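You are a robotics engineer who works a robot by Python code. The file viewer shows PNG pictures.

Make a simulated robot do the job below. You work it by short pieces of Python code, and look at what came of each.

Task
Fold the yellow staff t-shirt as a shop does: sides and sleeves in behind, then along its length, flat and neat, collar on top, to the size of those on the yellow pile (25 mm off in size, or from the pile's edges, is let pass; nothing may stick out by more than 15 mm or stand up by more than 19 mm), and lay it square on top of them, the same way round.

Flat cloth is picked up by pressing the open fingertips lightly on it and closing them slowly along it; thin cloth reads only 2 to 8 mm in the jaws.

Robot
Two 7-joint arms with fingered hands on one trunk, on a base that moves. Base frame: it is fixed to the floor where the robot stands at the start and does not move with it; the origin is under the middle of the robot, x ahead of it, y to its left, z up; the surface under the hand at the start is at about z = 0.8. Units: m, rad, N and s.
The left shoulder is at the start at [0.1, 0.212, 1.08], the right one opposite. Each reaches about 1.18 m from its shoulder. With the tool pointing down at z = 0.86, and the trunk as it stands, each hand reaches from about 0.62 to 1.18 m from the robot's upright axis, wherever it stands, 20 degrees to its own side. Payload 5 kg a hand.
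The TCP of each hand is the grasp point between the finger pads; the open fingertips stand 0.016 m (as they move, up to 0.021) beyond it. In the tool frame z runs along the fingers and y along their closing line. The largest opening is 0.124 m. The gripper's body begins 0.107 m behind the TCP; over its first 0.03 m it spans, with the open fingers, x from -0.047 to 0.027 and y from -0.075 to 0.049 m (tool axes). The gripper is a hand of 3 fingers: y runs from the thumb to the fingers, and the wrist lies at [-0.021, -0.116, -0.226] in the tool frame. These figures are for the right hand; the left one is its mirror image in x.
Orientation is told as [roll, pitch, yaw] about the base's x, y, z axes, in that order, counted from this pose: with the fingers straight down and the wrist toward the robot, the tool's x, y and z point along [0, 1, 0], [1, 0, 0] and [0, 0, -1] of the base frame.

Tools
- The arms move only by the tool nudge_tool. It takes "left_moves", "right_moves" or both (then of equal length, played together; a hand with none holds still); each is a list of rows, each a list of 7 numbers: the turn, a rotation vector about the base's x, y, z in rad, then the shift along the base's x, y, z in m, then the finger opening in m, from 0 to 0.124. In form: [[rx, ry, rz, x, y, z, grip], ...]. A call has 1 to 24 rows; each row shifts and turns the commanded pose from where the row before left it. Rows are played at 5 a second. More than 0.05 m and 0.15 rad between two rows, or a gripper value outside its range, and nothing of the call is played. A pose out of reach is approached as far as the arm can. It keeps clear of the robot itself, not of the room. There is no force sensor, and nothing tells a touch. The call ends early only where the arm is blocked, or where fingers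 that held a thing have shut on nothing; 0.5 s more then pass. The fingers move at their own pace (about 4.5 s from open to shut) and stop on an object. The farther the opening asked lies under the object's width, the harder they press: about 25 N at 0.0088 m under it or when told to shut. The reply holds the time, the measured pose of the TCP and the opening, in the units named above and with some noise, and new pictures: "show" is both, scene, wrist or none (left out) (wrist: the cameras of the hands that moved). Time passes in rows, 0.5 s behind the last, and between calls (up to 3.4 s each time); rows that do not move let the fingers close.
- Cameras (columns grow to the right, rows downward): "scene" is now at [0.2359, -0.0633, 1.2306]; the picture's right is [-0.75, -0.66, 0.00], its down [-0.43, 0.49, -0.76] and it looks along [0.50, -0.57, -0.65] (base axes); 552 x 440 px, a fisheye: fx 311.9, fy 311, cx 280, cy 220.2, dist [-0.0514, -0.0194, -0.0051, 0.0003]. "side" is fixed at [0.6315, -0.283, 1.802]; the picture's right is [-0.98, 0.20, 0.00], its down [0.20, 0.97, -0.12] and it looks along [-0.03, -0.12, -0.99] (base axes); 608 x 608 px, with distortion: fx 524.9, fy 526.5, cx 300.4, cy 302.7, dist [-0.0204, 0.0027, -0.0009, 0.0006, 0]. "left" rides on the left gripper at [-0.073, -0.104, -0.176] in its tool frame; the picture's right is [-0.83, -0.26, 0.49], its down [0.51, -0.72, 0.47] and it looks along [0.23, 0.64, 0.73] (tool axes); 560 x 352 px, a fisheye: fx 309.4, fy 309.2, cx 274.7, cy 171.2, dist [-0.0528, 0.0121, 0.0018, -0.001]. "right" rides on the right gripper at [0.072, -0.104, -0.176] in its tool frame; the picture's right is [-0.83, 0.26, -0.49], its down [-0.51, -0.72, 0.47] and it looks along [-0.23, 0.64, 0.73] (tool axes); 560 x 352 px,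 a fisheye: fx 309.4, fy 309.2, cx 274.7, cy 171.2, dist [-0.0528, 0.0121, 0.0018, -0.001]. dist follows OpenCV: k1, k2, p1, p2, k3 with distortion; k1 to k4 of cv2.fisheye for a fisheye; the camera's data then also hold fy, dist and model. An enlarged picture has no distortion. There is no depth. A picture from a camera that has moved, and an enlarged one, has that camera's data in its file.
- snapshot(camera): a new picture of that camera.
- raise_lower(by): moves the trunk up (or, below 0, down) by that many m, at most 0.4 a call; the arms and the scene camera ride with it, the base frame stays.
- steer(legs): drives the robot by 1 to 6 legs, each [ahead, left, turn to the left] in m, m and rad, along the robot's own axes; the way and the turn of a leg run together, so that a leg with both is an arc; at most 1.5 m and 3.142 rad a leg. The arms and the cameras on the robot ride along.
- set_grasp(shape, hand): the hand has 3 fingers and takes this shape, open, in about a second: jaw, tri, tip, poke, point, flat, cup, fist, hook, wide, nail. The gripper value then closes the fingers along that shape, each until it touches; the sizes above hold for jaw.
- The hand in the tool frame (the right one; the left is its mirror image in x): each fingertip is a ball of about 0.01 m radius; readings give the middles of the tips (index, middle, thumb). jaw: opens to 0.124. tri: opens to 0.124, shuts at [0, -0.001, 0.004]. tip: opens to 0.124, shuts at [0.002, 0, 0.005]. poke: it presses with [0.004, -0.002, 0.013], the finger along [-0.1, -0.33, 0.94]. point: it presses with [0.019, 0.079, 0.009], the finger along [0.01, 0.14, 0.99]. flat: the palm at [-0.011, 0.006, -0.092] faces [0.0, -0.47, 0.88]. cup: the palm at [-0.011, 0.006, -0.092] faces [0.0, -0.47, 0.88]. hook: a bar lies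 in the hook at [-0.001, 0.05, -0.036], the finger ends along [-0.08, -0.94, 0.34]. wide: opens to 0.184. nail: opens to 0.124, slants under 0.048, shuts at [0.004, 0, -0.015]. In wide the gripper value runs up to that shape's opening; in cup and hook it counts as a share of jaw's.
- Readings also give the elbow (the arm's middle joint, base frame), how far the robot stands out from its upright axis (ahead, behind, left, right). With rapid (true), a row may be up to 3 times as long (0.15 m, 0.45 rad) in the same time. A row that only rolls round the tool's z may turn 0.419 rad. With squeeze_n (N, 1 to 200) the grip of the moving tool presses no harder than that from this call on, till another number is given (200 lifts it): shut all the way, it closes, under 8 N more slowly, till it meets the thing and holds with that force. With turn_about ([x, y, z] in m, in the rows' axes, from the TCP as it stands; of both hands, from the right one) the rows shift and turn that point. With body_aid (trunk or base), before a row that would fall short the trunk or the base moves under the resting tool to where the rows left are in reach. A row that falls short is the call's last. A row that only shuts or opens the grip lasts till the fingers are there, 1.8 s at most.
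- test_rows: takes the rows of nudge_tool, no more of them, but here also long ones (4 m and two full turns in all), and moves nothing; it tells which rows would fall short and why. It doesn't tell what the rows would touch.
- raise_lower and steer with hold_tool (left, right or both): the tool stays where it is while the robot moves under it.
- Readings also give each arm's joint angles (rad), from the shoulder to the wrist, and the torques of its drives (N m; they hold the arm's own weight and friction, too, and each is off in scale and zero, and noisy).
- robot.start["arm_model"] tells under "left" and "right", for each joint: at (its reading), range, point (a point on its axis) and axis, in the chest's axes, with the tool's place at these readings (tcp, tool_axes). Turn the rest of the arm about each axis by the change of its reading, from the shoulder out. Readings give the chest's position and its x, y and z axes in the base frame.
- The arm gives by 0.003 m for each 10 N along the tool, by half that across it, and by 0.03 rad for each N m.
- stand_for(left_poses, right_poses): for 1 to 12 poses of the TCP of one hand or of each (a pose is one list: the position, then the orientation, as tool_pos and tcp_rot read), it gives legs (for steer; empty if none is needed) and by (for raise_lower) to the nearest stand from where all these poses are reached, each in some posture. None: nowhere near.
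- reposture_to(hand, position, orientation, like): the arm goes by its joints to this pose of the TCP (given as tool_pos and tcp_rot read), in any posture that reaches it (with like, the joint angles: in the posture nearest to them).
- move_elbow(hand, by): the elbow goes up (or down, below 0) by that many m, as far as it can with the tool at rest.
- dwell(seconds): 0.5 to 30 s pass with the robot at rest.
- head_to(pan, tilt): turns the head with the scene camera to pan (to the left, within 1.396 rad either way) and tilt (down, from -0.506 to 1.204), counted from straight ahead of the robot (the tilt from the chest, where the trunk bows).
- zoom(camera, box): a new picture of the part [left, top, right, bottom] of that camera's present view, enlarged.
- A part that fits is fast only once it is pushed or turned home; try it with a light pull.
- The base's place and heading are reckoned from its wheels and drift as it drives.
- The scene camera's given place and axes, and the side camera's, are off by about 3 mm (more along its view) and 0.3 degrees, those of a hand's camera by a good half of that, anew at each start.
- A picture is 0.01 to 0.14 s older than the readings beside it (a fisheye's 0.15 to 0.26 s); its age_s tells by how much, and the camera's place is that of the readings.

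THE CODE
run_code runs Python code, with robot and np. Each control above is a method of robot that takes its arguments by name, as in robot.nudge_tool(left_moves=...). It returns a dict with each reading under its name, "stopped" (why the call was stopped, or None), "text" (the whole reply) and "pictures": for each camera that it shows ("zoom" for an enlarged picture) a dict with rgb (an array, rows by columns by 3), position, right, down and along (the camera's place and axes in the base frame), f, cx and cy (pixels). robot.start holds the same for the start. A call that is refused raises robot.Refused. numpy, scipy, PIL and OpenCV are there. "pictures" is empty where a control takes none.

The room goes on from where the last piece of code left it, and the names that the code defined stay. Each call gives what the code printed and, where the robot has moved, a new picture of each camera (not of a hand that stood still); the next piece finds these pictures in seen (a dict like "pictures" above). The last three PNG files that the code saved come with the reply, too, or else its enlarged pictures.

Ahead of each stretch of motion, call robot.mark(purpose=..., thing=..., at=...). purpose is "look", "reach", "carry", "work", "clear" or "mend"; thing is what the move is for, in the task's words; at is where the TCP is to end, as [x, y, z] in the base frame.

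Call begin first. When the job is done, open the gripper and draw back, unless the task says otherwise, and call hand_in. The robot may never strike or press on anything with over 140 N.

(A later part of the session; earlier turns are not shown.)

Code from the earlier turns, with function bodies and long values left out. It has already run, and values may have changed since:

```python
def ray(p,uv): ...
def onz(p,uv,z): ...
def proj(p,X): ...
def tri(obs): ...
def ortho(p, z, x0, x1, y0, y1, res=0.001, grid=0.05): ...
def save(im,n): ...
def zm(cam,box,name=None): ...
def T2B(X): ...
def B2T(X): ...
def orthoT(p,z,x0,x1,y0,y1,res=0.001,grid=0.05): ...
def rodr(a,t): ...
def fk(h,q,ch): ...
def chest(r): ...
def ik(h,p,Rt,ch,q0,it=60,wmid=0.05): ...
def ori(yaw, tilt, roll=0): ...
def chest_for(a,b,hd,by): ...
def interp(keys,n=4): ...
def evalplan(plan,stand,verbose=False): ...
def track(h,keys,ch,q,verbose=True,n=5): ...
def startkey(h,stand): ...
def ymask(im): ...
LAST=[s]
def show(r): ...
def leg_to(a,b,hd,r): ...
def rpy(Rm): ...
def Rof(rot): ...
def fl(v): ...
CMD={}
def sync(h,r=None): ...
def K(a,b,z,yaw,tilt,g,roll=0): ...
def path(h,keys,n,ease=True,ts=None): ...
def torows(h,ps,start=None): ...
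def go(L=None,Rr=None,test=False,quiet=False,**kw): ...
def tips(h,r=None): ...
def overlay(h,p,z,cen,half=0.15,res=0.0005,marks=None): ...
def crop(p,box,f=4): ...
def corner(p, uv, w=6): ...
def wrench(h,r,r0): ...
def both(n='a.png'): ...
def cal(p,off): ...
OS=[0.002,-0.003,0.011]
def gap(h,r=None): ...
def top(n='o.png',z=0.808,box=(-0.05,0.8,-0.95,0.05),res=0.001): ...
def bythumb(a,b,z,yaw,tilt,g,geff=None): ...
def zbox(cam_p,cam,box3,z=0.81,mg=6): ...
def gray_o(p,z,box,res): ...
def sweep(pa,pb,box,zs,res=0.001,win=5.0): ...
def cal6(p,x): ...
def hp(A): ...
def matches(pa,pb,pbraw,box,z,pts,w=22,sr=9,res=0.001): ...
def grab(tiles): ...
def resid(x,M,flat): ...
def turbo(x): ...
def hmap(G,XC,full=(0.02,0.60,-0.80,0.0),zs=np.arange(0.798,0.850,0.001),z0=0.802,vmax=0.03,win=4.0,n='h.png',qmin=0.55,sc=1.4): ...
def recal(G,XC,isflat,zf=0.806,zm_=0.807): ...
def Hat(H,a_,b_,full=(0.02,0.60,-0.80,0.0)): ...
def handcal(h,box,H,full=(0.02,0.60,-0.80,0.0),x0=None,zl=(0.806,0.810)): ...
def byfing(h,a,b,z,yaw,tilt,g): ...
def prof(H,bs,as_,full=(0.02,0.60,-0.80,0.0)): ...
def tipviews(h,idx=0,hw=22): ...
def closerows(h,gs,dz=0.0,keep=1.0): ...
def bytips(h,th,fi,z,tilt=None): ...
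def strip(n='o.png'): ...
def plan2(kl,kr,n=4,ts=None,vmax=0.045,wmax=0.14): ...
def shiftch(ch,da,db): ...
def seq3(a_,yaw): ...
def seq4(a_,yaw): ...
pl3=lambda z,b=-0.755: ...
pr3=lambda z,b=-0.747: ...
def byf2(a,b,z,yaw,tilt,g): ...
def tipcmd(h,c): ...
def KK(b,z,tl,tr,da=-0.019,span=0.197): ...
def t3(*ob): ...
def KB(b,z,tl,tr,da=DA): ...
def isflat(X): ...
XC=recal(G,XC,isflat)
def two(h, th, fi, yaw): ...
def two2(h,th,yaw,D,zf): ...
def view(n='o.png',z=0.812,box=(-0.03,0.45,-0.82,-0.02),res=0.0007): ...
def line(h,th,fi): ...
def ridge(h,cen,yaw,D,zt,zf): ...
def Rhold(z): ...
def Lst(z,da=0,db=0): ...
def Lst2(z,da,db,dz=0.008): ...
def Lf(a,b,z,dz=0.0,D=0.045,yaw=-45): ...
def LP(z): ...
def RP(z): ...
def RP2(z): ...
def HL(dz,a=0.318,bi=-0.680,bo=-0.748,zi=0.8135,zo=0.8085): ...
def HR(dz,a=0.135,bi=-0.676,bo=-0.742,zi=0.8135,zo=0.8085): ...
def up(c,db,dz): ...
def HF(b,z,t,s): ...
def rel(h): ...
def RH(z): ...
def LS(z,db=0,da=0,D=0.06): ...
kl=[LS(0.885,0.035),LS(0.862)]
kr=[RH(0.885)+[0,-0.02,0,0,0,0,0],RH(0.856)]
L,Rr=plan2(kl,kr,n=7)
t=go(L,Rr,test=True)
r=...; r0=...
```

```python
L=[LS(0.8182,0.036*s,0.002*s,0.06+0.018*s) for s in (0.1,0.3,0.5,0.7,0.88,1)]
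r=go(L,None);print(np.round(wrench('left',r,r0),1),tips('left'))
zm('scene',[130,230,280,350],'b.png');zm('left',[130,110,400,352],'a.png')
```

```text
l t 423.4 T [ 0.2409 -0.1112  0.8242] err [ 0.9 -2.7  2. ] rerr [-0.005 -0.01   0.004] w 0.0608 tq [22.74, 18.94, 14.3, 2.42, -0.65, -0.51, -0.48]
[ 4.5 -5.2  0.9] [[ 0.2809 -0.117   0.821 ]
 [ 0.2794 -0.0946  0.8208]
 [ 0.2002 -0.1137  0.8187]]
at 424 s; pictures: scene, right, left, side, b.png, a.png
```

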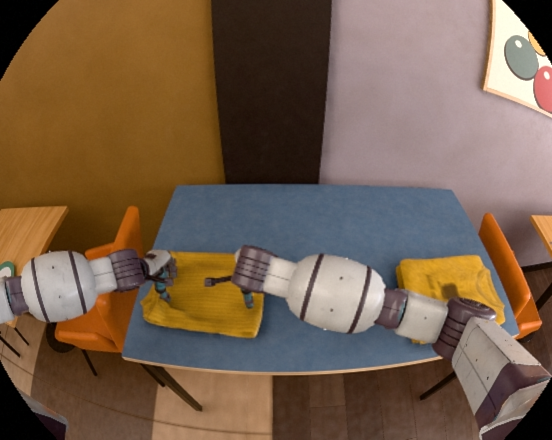

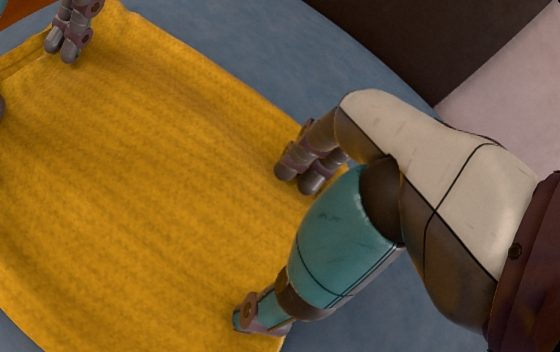

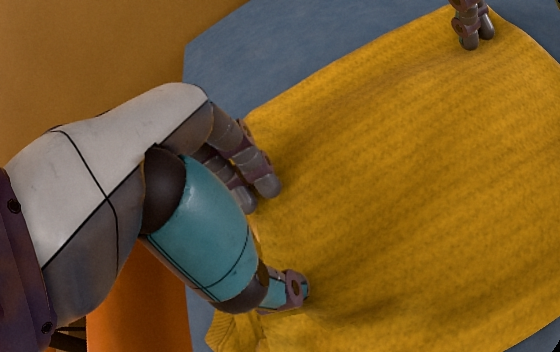

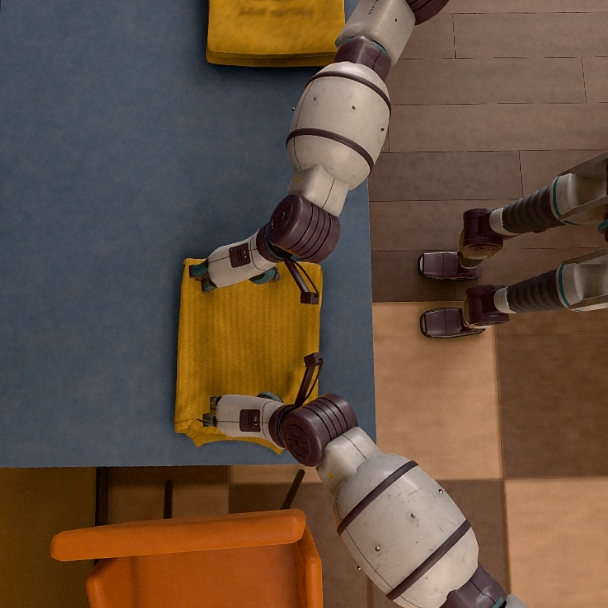

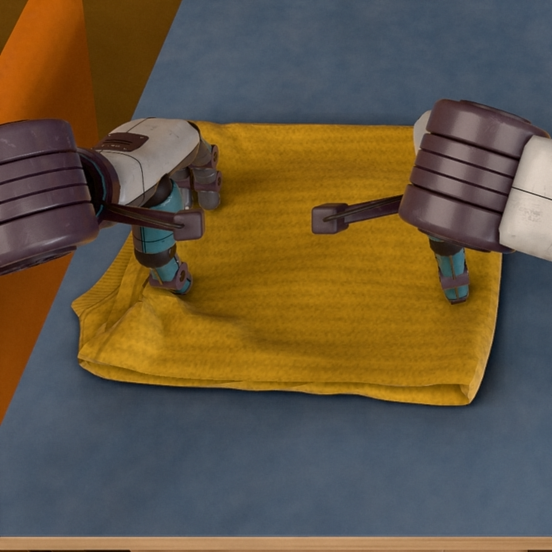

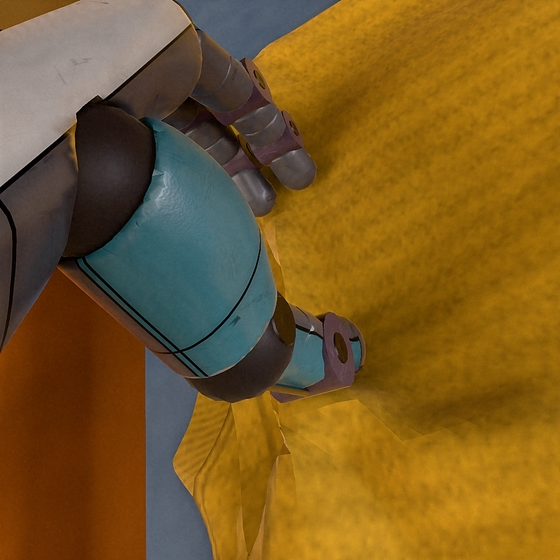

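```python
cl=CMD['left'].copy();cl[1]-=0.003;cl[2]+=0.012
cl2=cl.copy();cl2[2]+=0.035
cr=CMD['right'].copy();cr[2]+=0.012;cr2=cr.copy();cr2[2]+=0.035
L,Rr=plan2([cl,cl2,K(0.215,-0.02,0.895,-25,0,0.045)],[cr,cr2,K(0.20,-0.45,0.89,50,0,0.08)],n=8,ts=[0,0.15,0.4,1])
r0=go(L,Rr)
G=grab([(0.06,0.42,-0.41,-0.04)])
o=hmap(G,XC,full=(0.06,0.42,-0.42,-0.0),zs=np.arange(0.798,0.885,0.001),vmax=0.07,sc=2.0)
sS=robot.snapshot(camera='side')['pictures']['side']
p=cal(zbox(sS,'side',(0.06,0.42,-0.42,-0.0)),OS);save(orthoT(p,0.83,0.06,0.42,-0.43,0.0,0.0005),'c.png')
zm('scene',[130,230,280,350],'b.png')
```

```text
l t 427.7 T [ 0.2156 -0.0208  0.8943] err [ 0.6 -0.8 -0.7] rerr [-0.003 -0.006 -0.003] w 0.0452 tq [22.62, 15.47, 17.85, 1.81, 0.12, 1.18, -0.05]
r t 427.7 T [ 0.2008 -0.4491  0.8905] err [0.8 0.9 0.5] rerr [ 0.003 -0.005 -0.001] w 0.0811 tq [29.57, 7.39, 18.31, 8.93, -0.2, 1.48, -0.05]
at 428 s; pictures: scene, right, left, side, h.png, c.png, b.png
```

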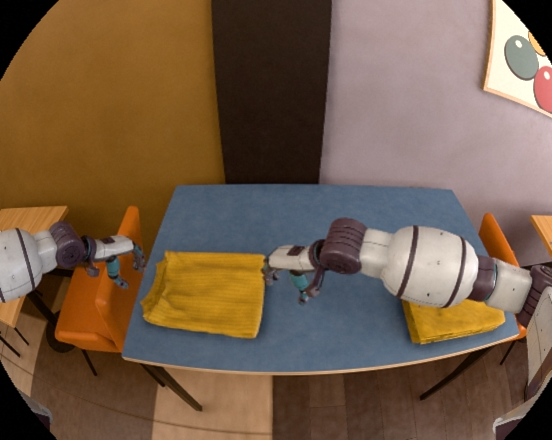

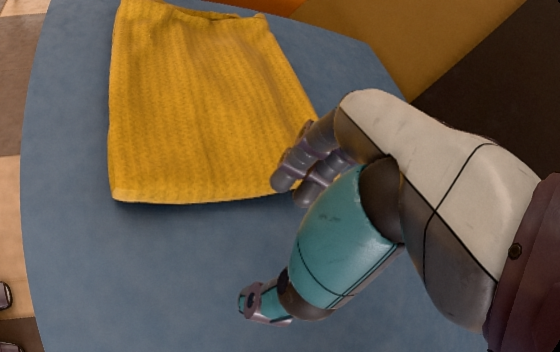

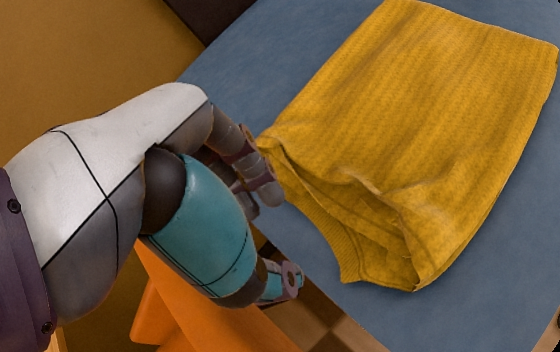

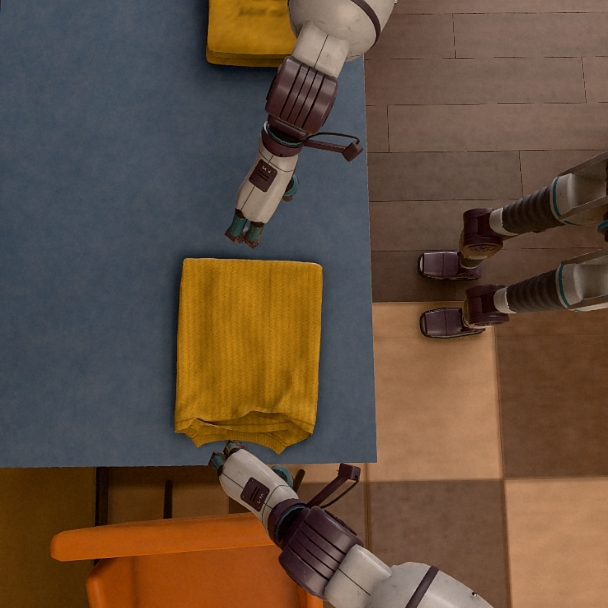

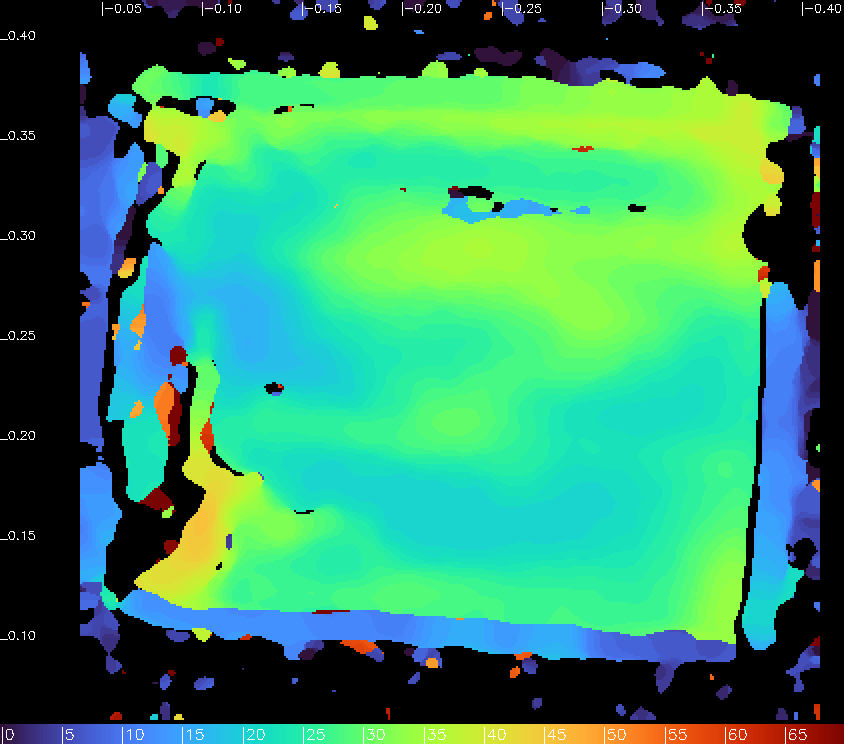

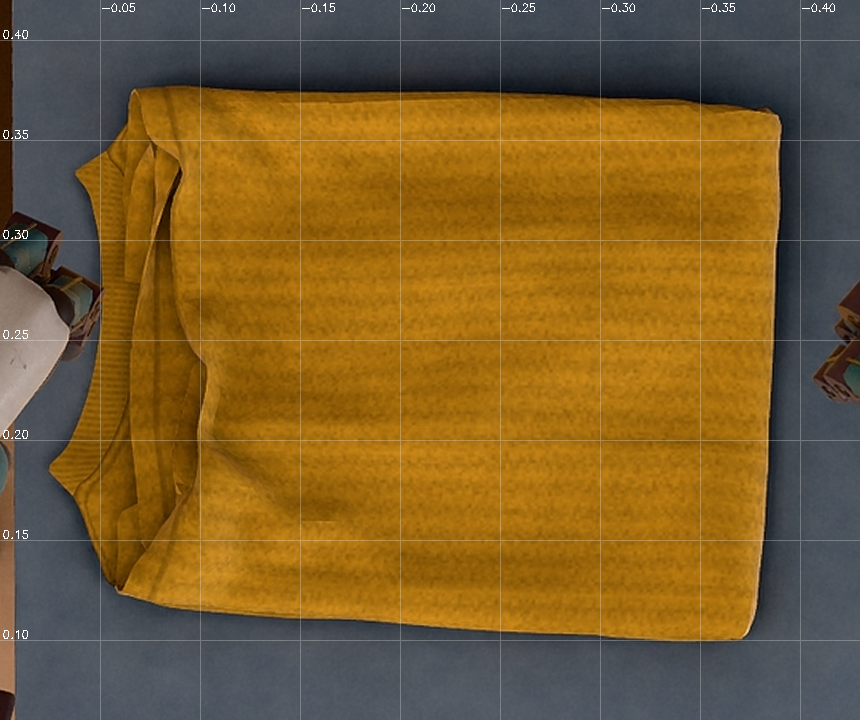

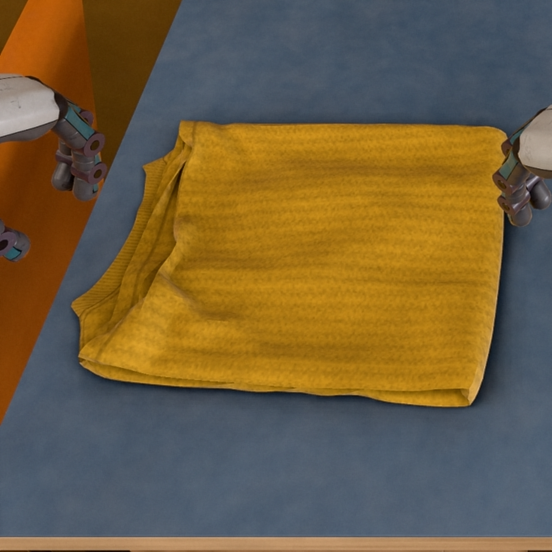

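```python
robot.mark(purpose='work',thing='yellow t-shirt: pat the side edges',at=fl(T2B([0.355,-0.16,0.82])))
ne=lambda b: np.interp(-b,[0.09,0.16,0.23,0.30,0.36],[0.118,0.112,0.106,0.102,0.100])
fe=lambda b: np.interp(-b,[0.09,0.16,0.23,0.30,0.36],[0.376,0.374,0.374,0.371,0.366])
def EL(b1,b2,z): return line('left',(fe(b1)-0.013,b1,z),(fe(b2)-0.028,b2,z))
def ER(b1,b2,z): return line('right',(ne(b2)+0.014,b2,z),(ne(b1)+0.022,b1,z))
print(EL(-0.095,-0.215,0.86),ER(-0.095,-0.215,0.86))
kl=[EL(-0.07,-0.17,0.895)+[-0.03,0,0,20,0,0,0],EL(-0.095,-0.215,0.875),EL(-0.095,-0.215,0.862)]
kr=[ER(-0.19,-0.30,0.895)+[0.02,0,0,-10,0,0,0],ER(-0.10,-0.22,0.876),ER(-0.095,-0.215,0.862)]
L,Rr=plan2(kl,kr,n=10,ts=[0,0.55,0.9,1])
t=go(L,Rr,test=True)
if 'every row' in t['text']:
    r0=go(L,Rr)
    pl=robot.snapshot(camera='left')['pictures']['left'];pr=robot.snapshot(camera='right')['pictures']['right']
    save(np.hstack([overlay('left',pl,0.83,(0.32,-0.18),half=0.13),overlay('right',pr,0.83,(0.15,-0.15),half=0.13)]),'b.png')
```

```text
[  0.3545  -0.1547   0.864  -97.9964   0.9456   0.       0.1017] [ 0.1304 -0.1553  0.864  81.3359  0.944   0.      0.1019]
left 17 max step [0.022 0.139]
right 17 max step [0.03  0.053]
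every row is in reach
left fingertips at the last pose, as now bent (base frame): [[0.827, -0.332, 0.862], [0.849, -0.34, 0.862], [0.856, -0.273, 0.861]]
right fingertips at the last pose, as now bent (base frame): [[0.635, -0.21, 0.863], [0.656, -0.22, 0.863], [0.608, -0.308, 0.862]]
l t 431.6 T [ 0.3552 -0.1554  0.8665] err [ 0.7 -0.7  0.5] rerr [-0.007 -0.003 -0.001] w 0.1014 tq [41.56, 9.2, 15.69, 1.97, 1.29, -0.06, -0.02]
r t 431.6 T [ 0.1303 -0.1549  0.8665] err [-0.1  0.4  0.5] rerr [ 0.007  0.002 -0.002] w 0.103 tq [32.63, -4.03, 18.47, 9.16, 0.34, 1.66, -0.12]
at 432 s; pictures: scene, right, left, side, b.png
```

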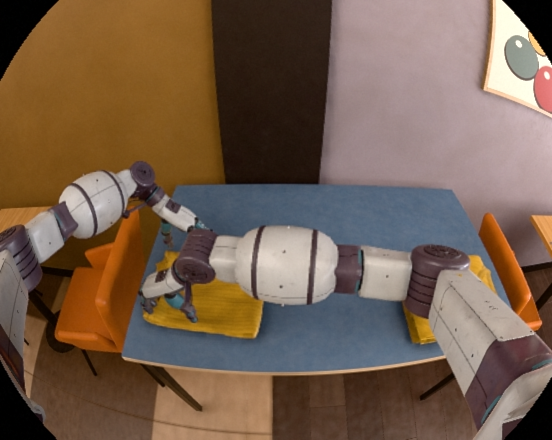

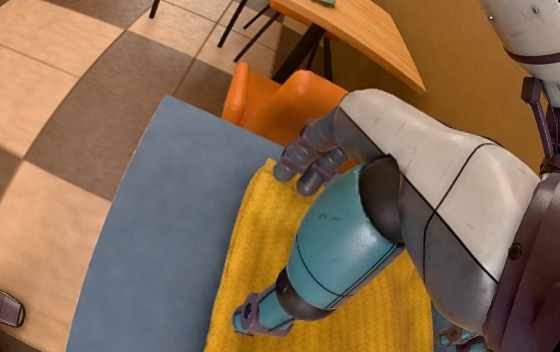

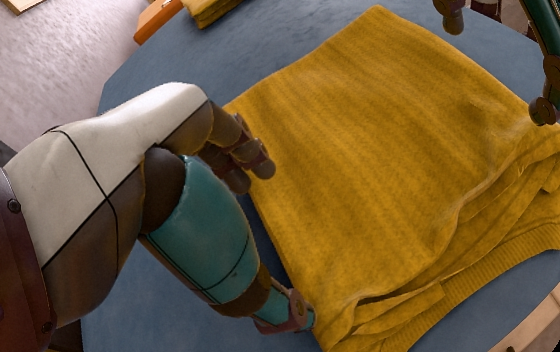

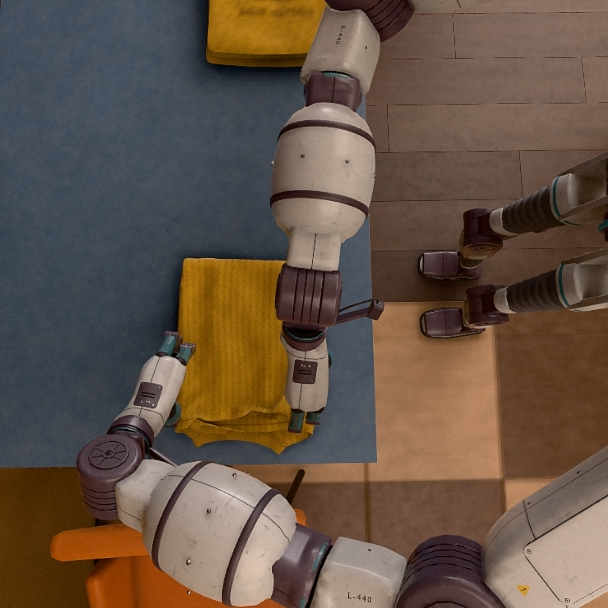

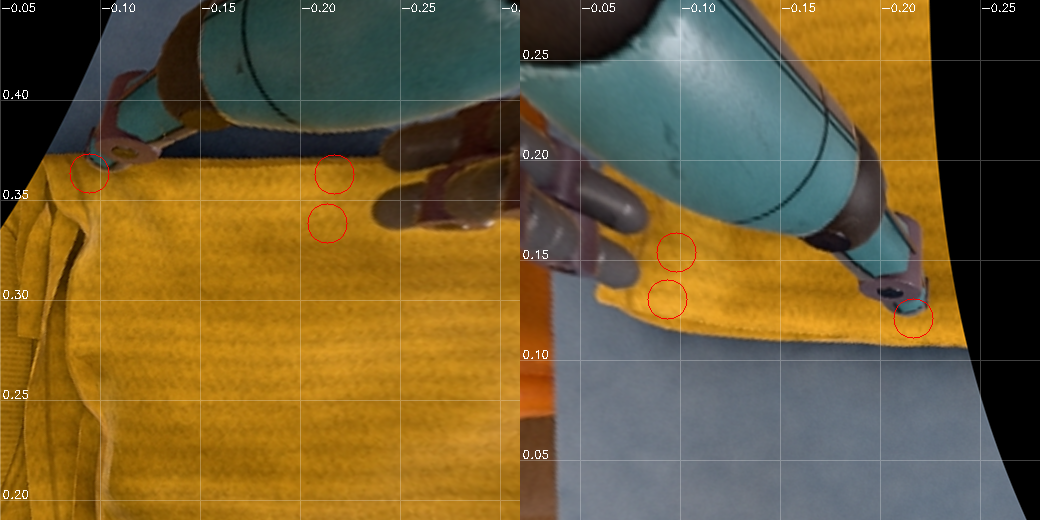

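```python
def EL(b1,b2,z): return line('left',(fe(b1)-0.017,b1,z),(fe(b2)-0.032,b2,z))
zs=[0.846,0.83,0.819,0.815,0.815]
r=go([EL(-0.095,-0.215,z) for z in zs],[ER(-0.095,-0.215,z) for z in zs],quiet=True)
print(np.round(wrench('left',r,r0),1),np.round(wrench('right',r,r0),1),tips('left')[:,2],tips('right')[:,2])
seq=[(0,0.828),(0.003,0.848),(0.02,0.858),(0.042,0.858),(0.058,0.848),(0.06,0.832),(0.06,0.82),(0.06,0.815),(0.06,0.815)]
r=go([EL(-0.095-d,-0.215-d,z) for d,z in seq],[ER(-0.095-d,-0.215-d,z) for d,z in seq],quiet=True)
print(np.round(wrench('left',r,r0),1),np.round(wrench('right',r,r0),1),tips('left')[:,2],tips('right')[:,2])
robot.mark(purpose='reach',thing='folded yellow t-shirt: corners of the fold',at=fl(T2B([0.14,-0.365,0.82])))
fb=lambda a: np.interp(a,[0.11,0.2,0.36],[-0.376,-0.384,-0.390])
def FL(dz,a=0.322,di=0.052,do=0.02,zi=0.8195,zo=0.8075): 
    return line('left',(a+0.03*di,fb(a)+di,zi+dz),(a-0.03*do,fb(a)-do,zo+dz))
def FR(dz,a=0.140,di=0.052,do=0.02,zi=0.8195,zo=0.8075): 
    return line('right',(a-0.03*do,fb(a)-do,zo+dz),(a+0.03*di,fb(a)+di,zi+dz))
print(FL(0),FR(0))
kl=[EL(-0.157,-0.277,0.852),FL(0.06)+[0.005,0.05,0,0,-3,0,0.015],FL(0.048)];kr=[ER(-0.157,-0.277,0.852),FR(0.06)+[0,0.05,0,0,-3,0,0.015],FR(0.048)]
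L,Rr=plan2(kl,kr,n=10,ts=[0,0.25,0.75,1])
r0=go(L,Rr)
pl=robot.snapshot(camera='left')['pictures']['left'];pr=robot.snapshot(camera='right')['pictures']['right']
save(np.hstack([overlay('left',pl,0.82,(0.30,-0.35),half=0.12),overlay('right',pr,0.82,(0.15,-0.35),half=0.12)]),'b.png')
both('a.png')
```

```text
[ 0.9 -0.6  8. ] [1.8 0.6 3.4] [0.8184 0.82   0.8167] [0.8174 0.8182 0.8152]
[-1.   2.1  9.8] [0.8 2.2 2.7] [0.8186 0.8189 0.8167] [0.8168 0.8174 0.8149]
[  0.3225  -0.3729   0.8175 -91.7184  -7.8889   0.       0.0535] [ 0.1404 -0.3637  0.8174 88.2816 11.0274  0.      0.0535]
l t 437.7 T [ 0.3228 -0.3732  0.8661] err [ 0.3 -0.3  0.6] rerr [-0.007  0.002 -0.004] w 0.0523 tq [42.37, 3.15, 17.75, 1.69, 1.07, 0.55, -0.17]
r t 437.7 T [ 0.141  -0.3626  0.8658] err [0.6 1.1 0.4] rerr [ 0.004  0.001 -0.001] w 0.0526 tq [30.07, 5.14, 17.8, 9.12, 0.81, 1.36, -0.03]
at 438 s; pictures: scene, right, left, side, b.png, a.png
```

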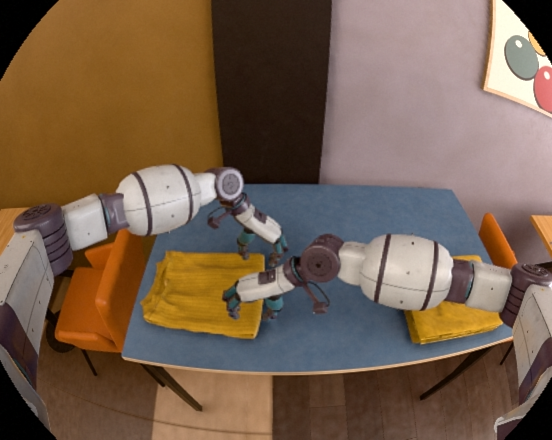

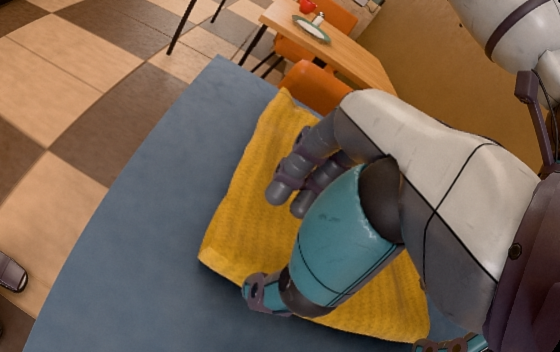

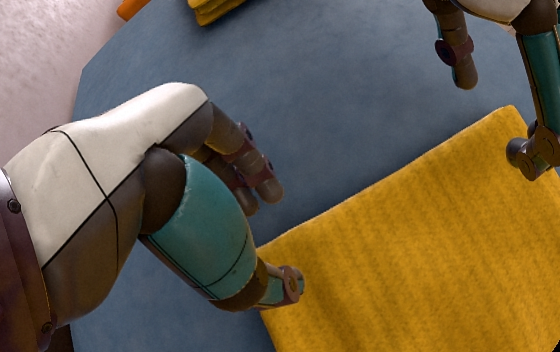

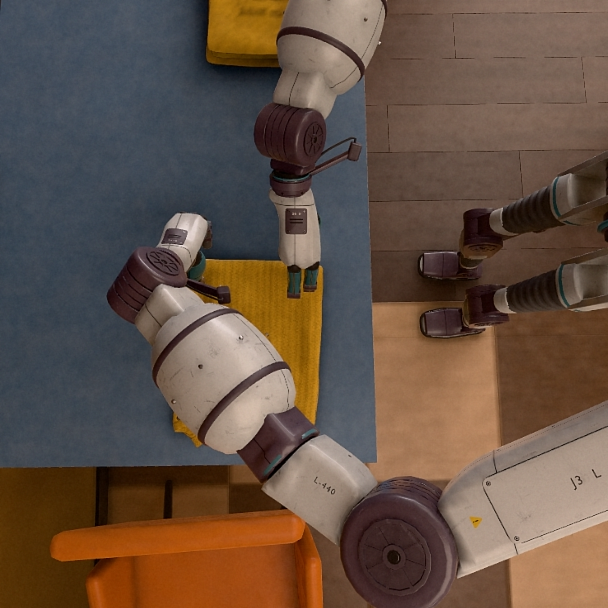

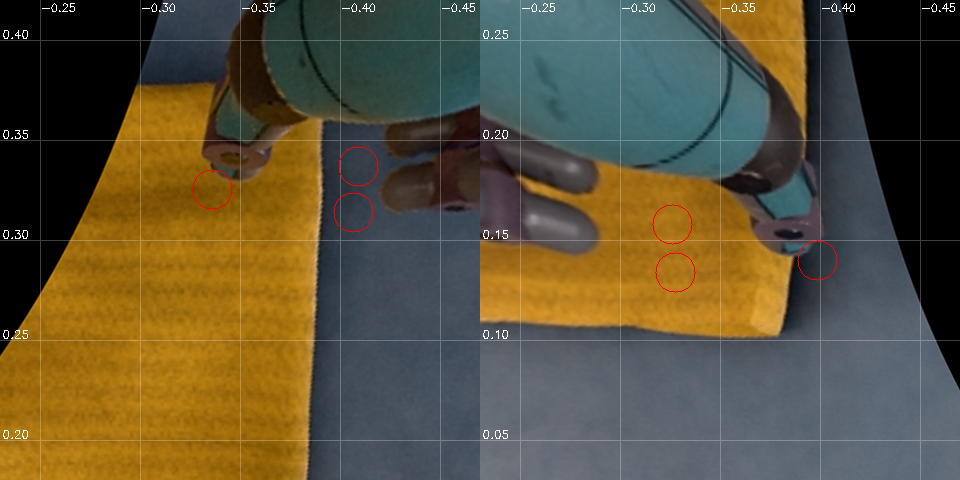

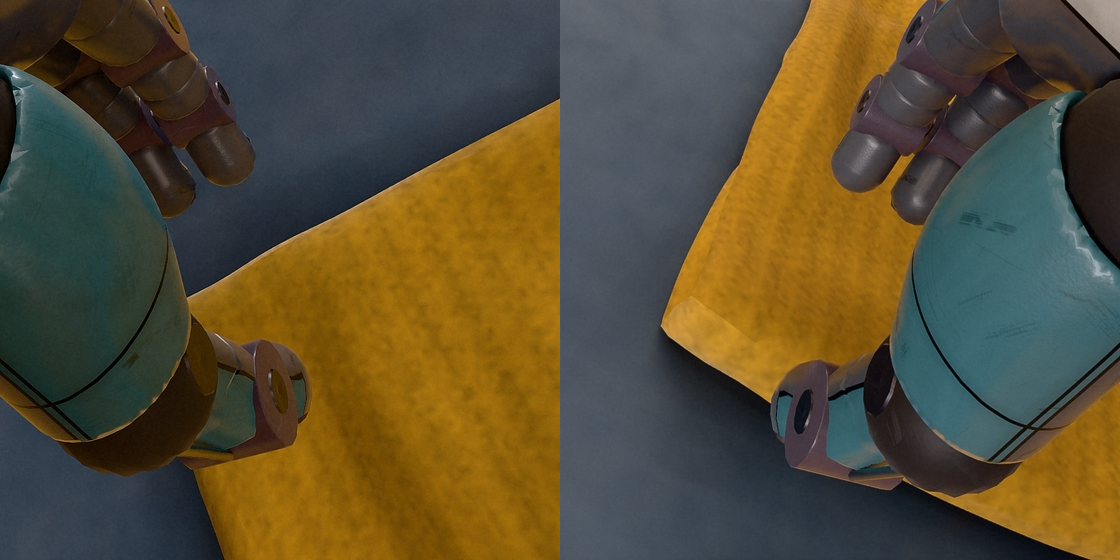

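```python
def PL(bi,bo,zi,zo,a=0.322): return two('left',(a+0.0015,bi,zi),(a-0.0006,bo,zo),-91.7)
def PR(bi,bo,zi,zo,a=0.146): return two('right',(a-0.0006,bo,zo),(a+0.0015,bi,zi),88.3)
sl=dict(bi=-0.338,bo=-0.411,zi=0.826,zo=0.810);sr=dict(bi=-0.335,bo=-0.408,zi=0.826,zo=0.810)
def dz(s,d): return {**s,'zi':s['zi']+d,'zo':s['zo']+d}
ds=[0.034,0.022,0.011,0.004,0.0]
r=go([PL(**dz(sl,d)) for d in ds],[PR(**dz(sr,d)) for d in ds],quiet=True)
def rep():
    Fl,Fr=wrench('left',LAST[0],r0),wrench('right',LAST[0],r0)
    print('L',np.round(Fl,1),tips('left')[:,1:].tolist(),gap('left'),'\nR',np.round(Fr,1),tips('right')[:,1:].tolist(),gap('right'));return Fl[2],Fr[2]
for i in range(3):
    a_,b_=rep()
    if a_>3.5 and b_>3.5: break
    if a_<=3.5: sl=dz(sl,-0.002)
    if b_<=3.5: sr=dz(sr,-0.002)
    r=go([PL(**sl)],[PR(**sr)],quiet=True)
else: rep()
print(sl,sr)
both('a.png')
```

```text
L [0.6 0.2 2.4] [[-0.41204227548448075, 0.8115127610850142], [-0.41305862999124854, 0.8120123625932115], [-0.3379922671875005, 0.8263298918115282]] [76.2 77.4] 
R [ 0.9 -0.7  5.2] [[-0.33551641622245426, 0.8288798491194356], [-0.33620547398934475, 0.8289769351821598], [-0.40881035503336877, 0.8128961374133056]] [75.2 76.4]
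L [ 2.4 -1.   6. ] [[-0.4123180408674187, 0.8112996242892021], [-0.41326325289062543, 0.8118015722143072], [-0.33812109633118115, 0.8255215186561947]] [76.2 77.4] 
R [1.  0.6 6.6] [[-0.3352554267261276, 0.8288689767629313], [-0.3359903713228413, 0.8289661342821082], [-0.4087342597049194, 0.8118440529501794]] [75.7 76.6]
{'bi': -0.338, 'bo': -0.411, 'zi': 0.824, 'zo': 0.808} {'bi': -0.335, 'bo': -0.408, 'zi': 0.826, 'zo': 0.81}
at 440 s; pictures: scene, right, left, side, a.png
```

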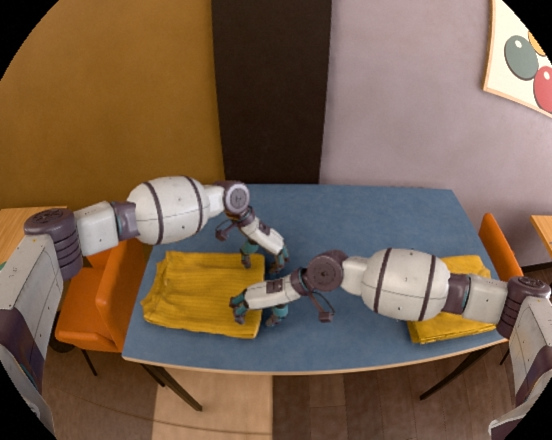

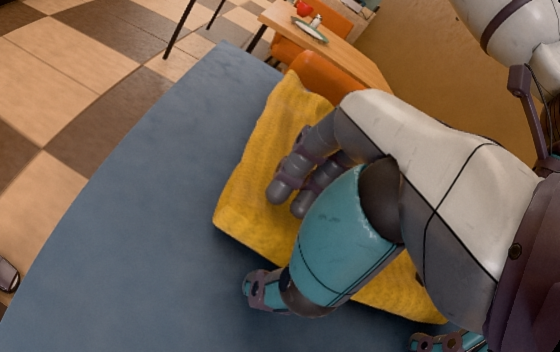

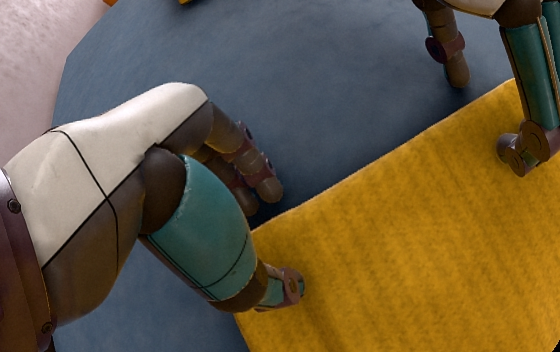

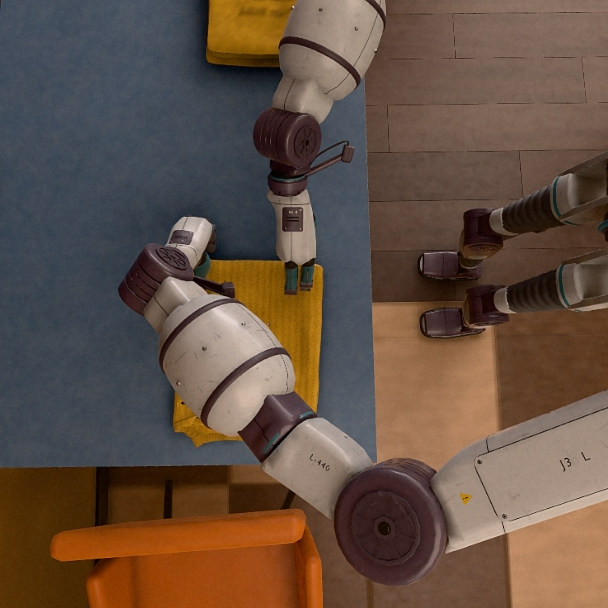

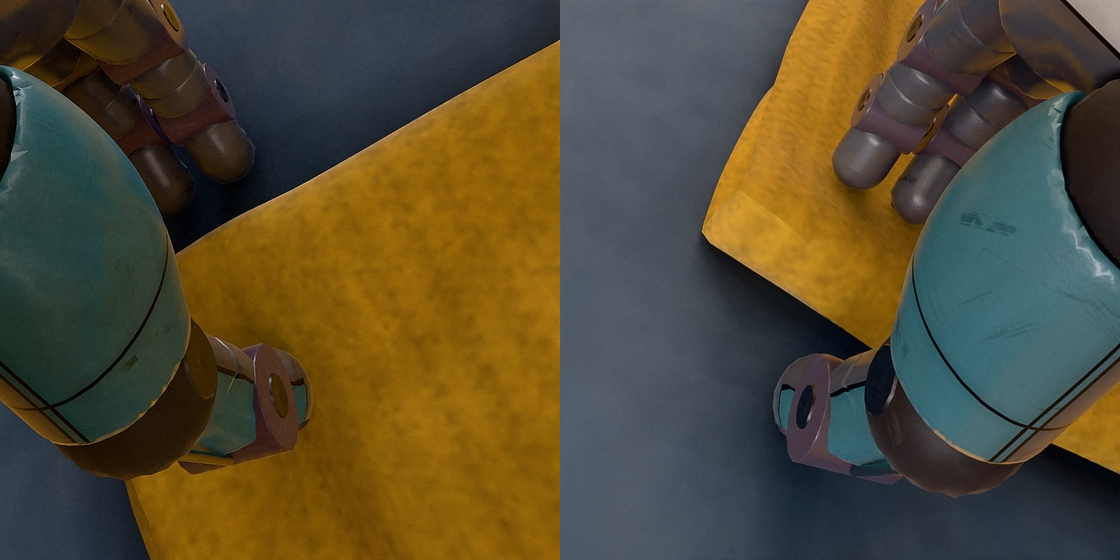

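```python
robot.mark(purpose='reach',thing='folded yellow t-shirt: pinch the fold through all layers',at=fl(T2B([0.146,-0.35,0.82])))
sl.update(zi=0.8195,zo=0.8078);sr.update(zi=0.8175,zo=0.8095)
L=[PL(**{**sl,'zi':0.822}),PL(**sl)]+[PL(**{**sl,'bo':b}) for b in (-0.406,-0.401,-0.396,-0.391)]
Rr=[PR(**{**sr,'zi':0.8215}),PR(**sr)]+[PR(**{**sr,'bo':b}) for b in (-0.403,-0.398,-0.393,-0.388)]
r=go(L,Rr);rep();sl['bo']=-0.391;sr['bo']=-0.388
a=zm('right',[180,150,350,320]);b=zm('left',[210,140,380,310]);save(np.hstack([a['rgb'],b['rgb']]),'a.png')
a=zm('right',[330,240,480,352],'b.png')
```

```text
l t 441.6 T [ 0.3224 -0.3681  0.8194] err [-0.3 -3.1  1.8] rerr [-0.005 -0.002 -0.005] w 0.0242 tq [40.65, 4.89, 14.1, 0.78, 0.15, -0.05, -0.23]
r t 441.6 T [ 0.1464 -0.3624  0.818 ] err [0.2 0.1 0.6] rerr [ 0.005 -0.    -0.001] w 0.0257 tq [29.21, 5.55, 16.79, 9.23, 0.77, 1.17, -0.1]
L [ 0.1 -2.6  3.8] [[-0.3860500976565531, 0.8123974933467568], [-0.3878833350256082, 0.813074660849782], [-0.3546340452022857, 0.8199405737176859]] [33.3 37.3] 
R [0.6 0.3 1. ] [[-0.3451323513115, 0.8189671641894793], [-0.3409027110817012, 0.8188033252977656], [-0.375260658336123, 0.813558809268548]] [31.3 38.3]
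at 442 s; pictures: scene, right, left, side, a.png, b.png
```

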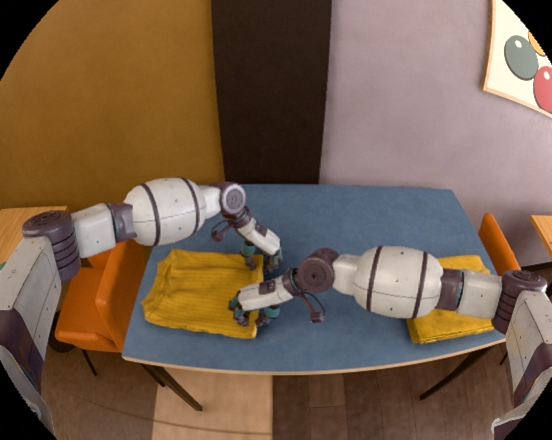

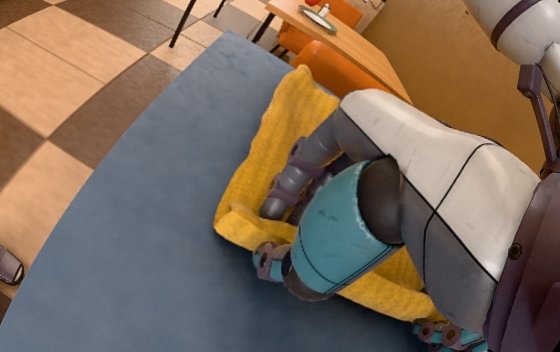

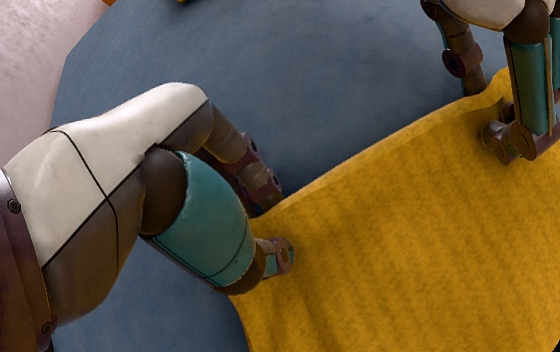

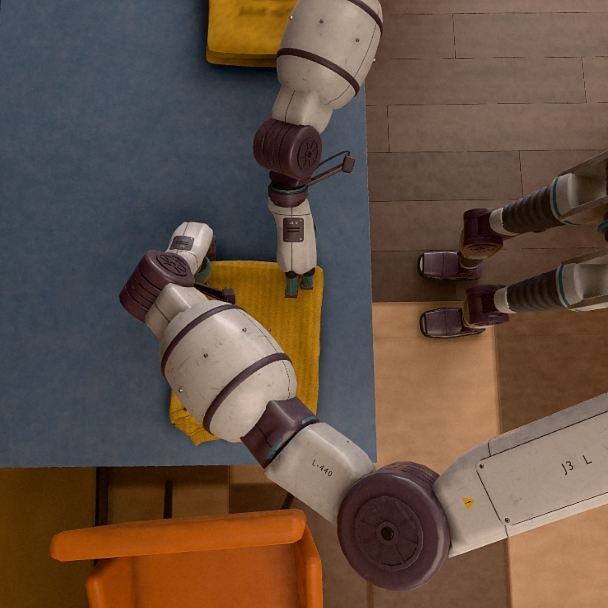

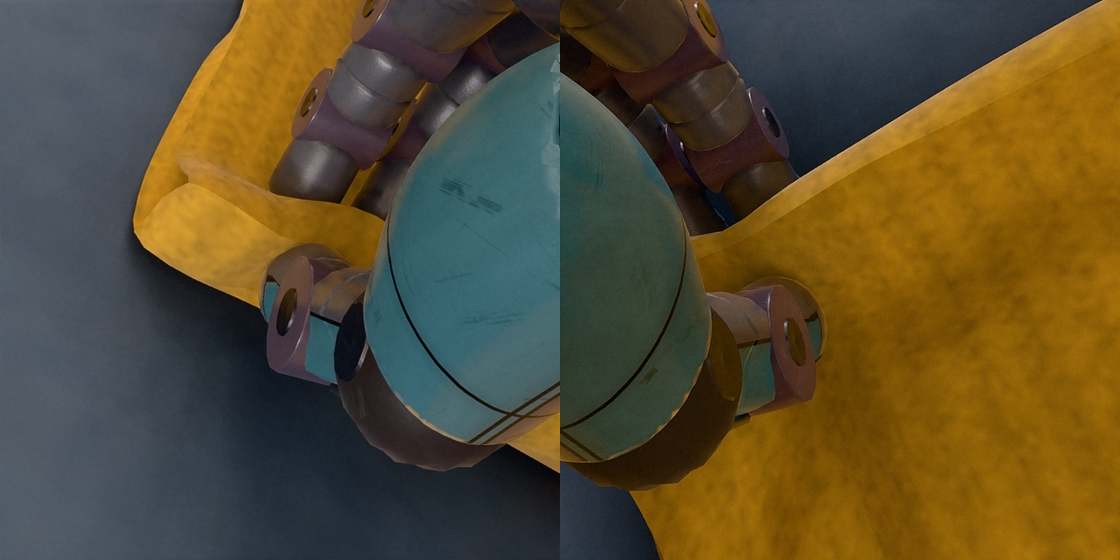

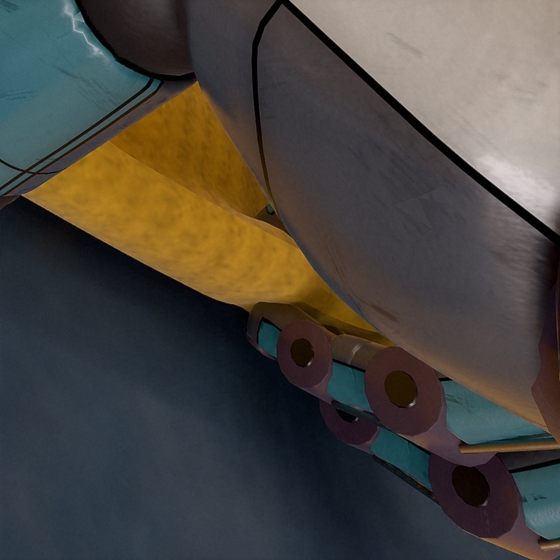

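```python
def stepc(h,gs,db,dz,dt):
    c=CMD[h];n=len(gs);out=[]
    for i,g in enumerate(gs):
        s=min(1,(i+1)/(n-2));p=c.copy();p[1]+=db*s;p[2]+=dz*s;p[4]+=dt*s;p[6]=g;out.append(p)
    return out
gs=[0.028,0.022,0.016,0.010,0.004,0.0,0.0]
r=go(stepc('left',gs,0.005,-0.0015,-3),stepc('right',gs,0.005,-0.0035,3));rep()
a=zm('right',[180,150,350,320]);b=zm('left',[210,140,380,310]);save(np.hstack([a['rgb'],b['rgb']]),'a.png')
a=zm('right',[330,240,480,352],'b.png');zm('scene',[205,235,305,345],'c.png')
```

```text
l t 444.4 T [ 0.3211 -0.3629  0.8201] err [-1.6 -3.   4. ] rerr [-0.006 -0.002 -0.003] w 0.0094 tq [39.39, 5.56, 13.25, -1.07, -0.36, 0.34, -0.35]
r t 444.4 T [ 0.1456 -0.3571  0.8173] err [-0.5  0.3  3.4] rerr [ 0.004 -0.002  0.003] w 0.014 tq [26.79, 6.11, 14.15, 7.39, 0.39, 0.66, -0.21]
L [-2.6 -2.8  7.5] [[-0.3757159609259005, 0.8116355512984715], [-0.37470016959235997, 0.8138314883439974], [-0.35201975857262674, 0.8203645370883199]] [26.6 27.7] 
R [ 0.4 -0.1  6.3] [[-0.3425119525673392, 0.8168438082106546], [-0.341045071150663, 0.8175177846847836], [-0.36646023558631075, 0.8145777815843854]] [25.1 30.9]
at 444 s; pictures: scene, right, left, side, a.png, b.png, c.png
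```

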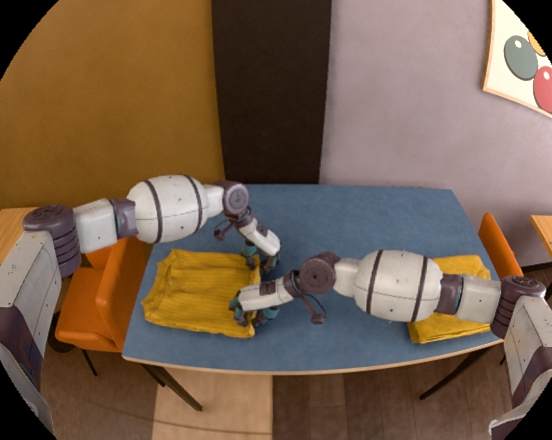

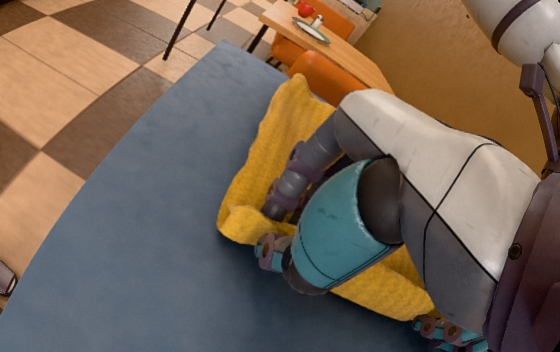

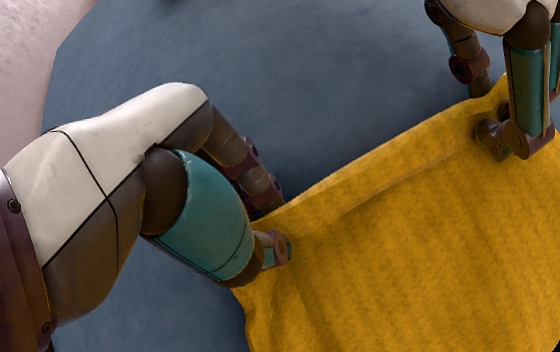

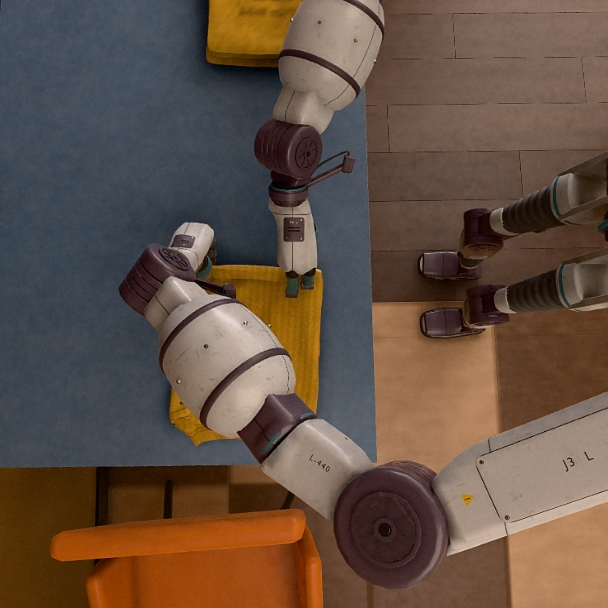

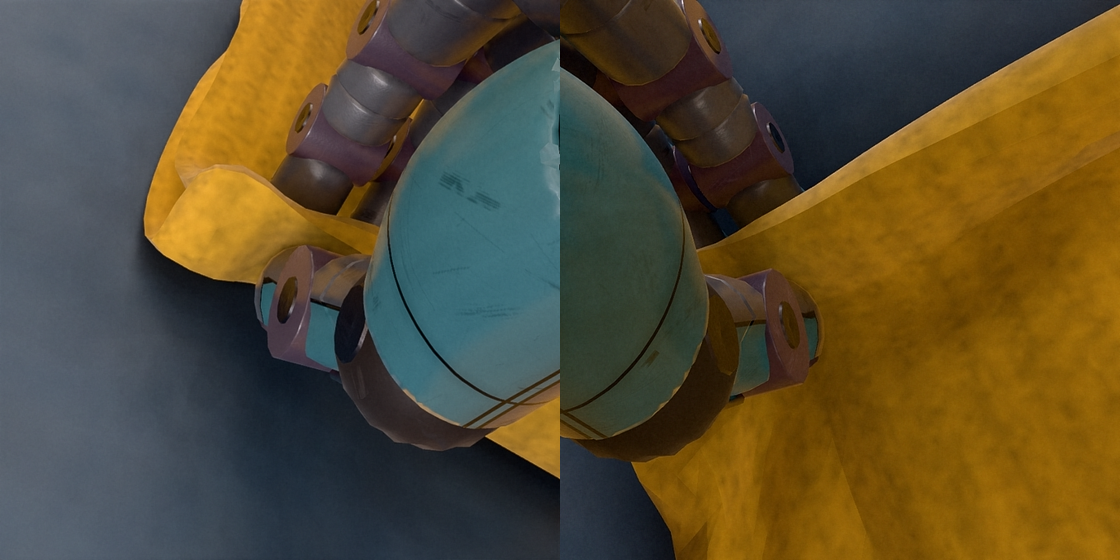

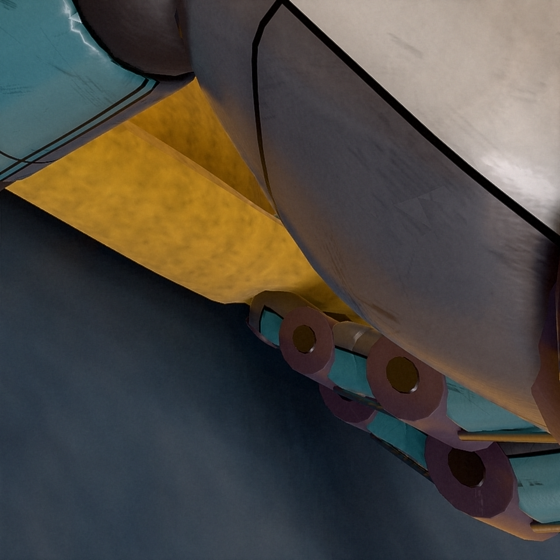

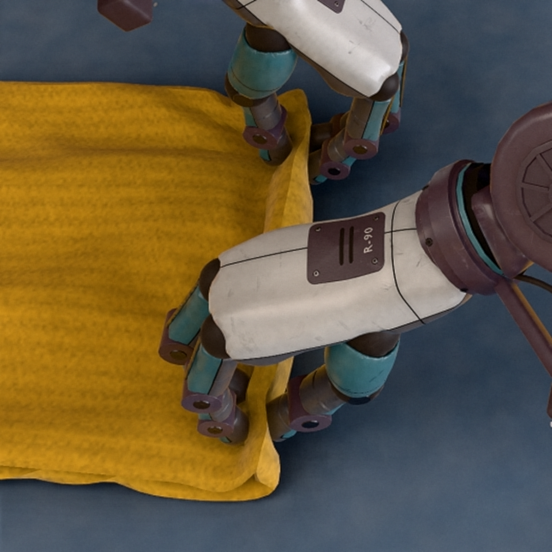

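```python
robot.mark(purpose='carry',thing='folded yellow t-shirt',at=fl(T2B([0.10,-0.80,0.885])))
cl,cr=CMD['left'].copy(),CMD['right'].copy();print(cl,cr)
seq=[(0,0.005),(0.001,0.013),(0.005,0.025),(0.012,0.040),(0.02,0.054),(0.024,0.06)]
r=go([up(cl,*s) for s in seq],[up(cr,*s) for s in seq]);rep()
a=zm('right',[180,150,350,320]);b=zm('left',[210,140,380,310]);save(np.hstack([a['rgb'],b['rgb']]),'a.png')
a=zm('right',[300,220,480,352],'b.png');zm('scene',[175,225,295,345],'c.png')
```

```text
[  0.3227  -0.36     0.8161 -91.7    -13.3295   0.       0.    ] [ 0.1462 -0.3575  0.8139 88.3    13.7132  0.      0.    ]
l t 446.1 T [ 0.3233 -0.3366  0.8767] err [ 0.6 -0.7  0.6] rerr [-0.006 -0.002 -0.003] w 0.0059 tq [43.39, 2.86, 18.12, 0.21, 0.85, 0.37, -0.12]
r t 446.1 T [ 0.147  -0.3334  0.8743] err [0.8 0.1 0.4] rerr [-0.     0.002  0.003] w 0.0097 tq [30.38, 4.74, 18.39, 9.52, 1.08, 1.56, -0.09]
L [-0.7 -0.7 -0.7] [[-0.3485970562603285, 0.8678075094073415], [-0.3483730305498764, 0.8699202518430597], [-0.32576552246862417, 0.8758244625652337]] [25.6 27.3] 
R [ 0.3 -0.3 -1.2] [[-0.3194308773279192, 0.8742596268642836], [-0.3191619571948635, 0.8739169782274869], [-0.3417361460105147, 0.870498735390315]] [23.4 29. ]
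at 446 s; pictures: scene, right, left, side, a.png, b.png, c.png
```

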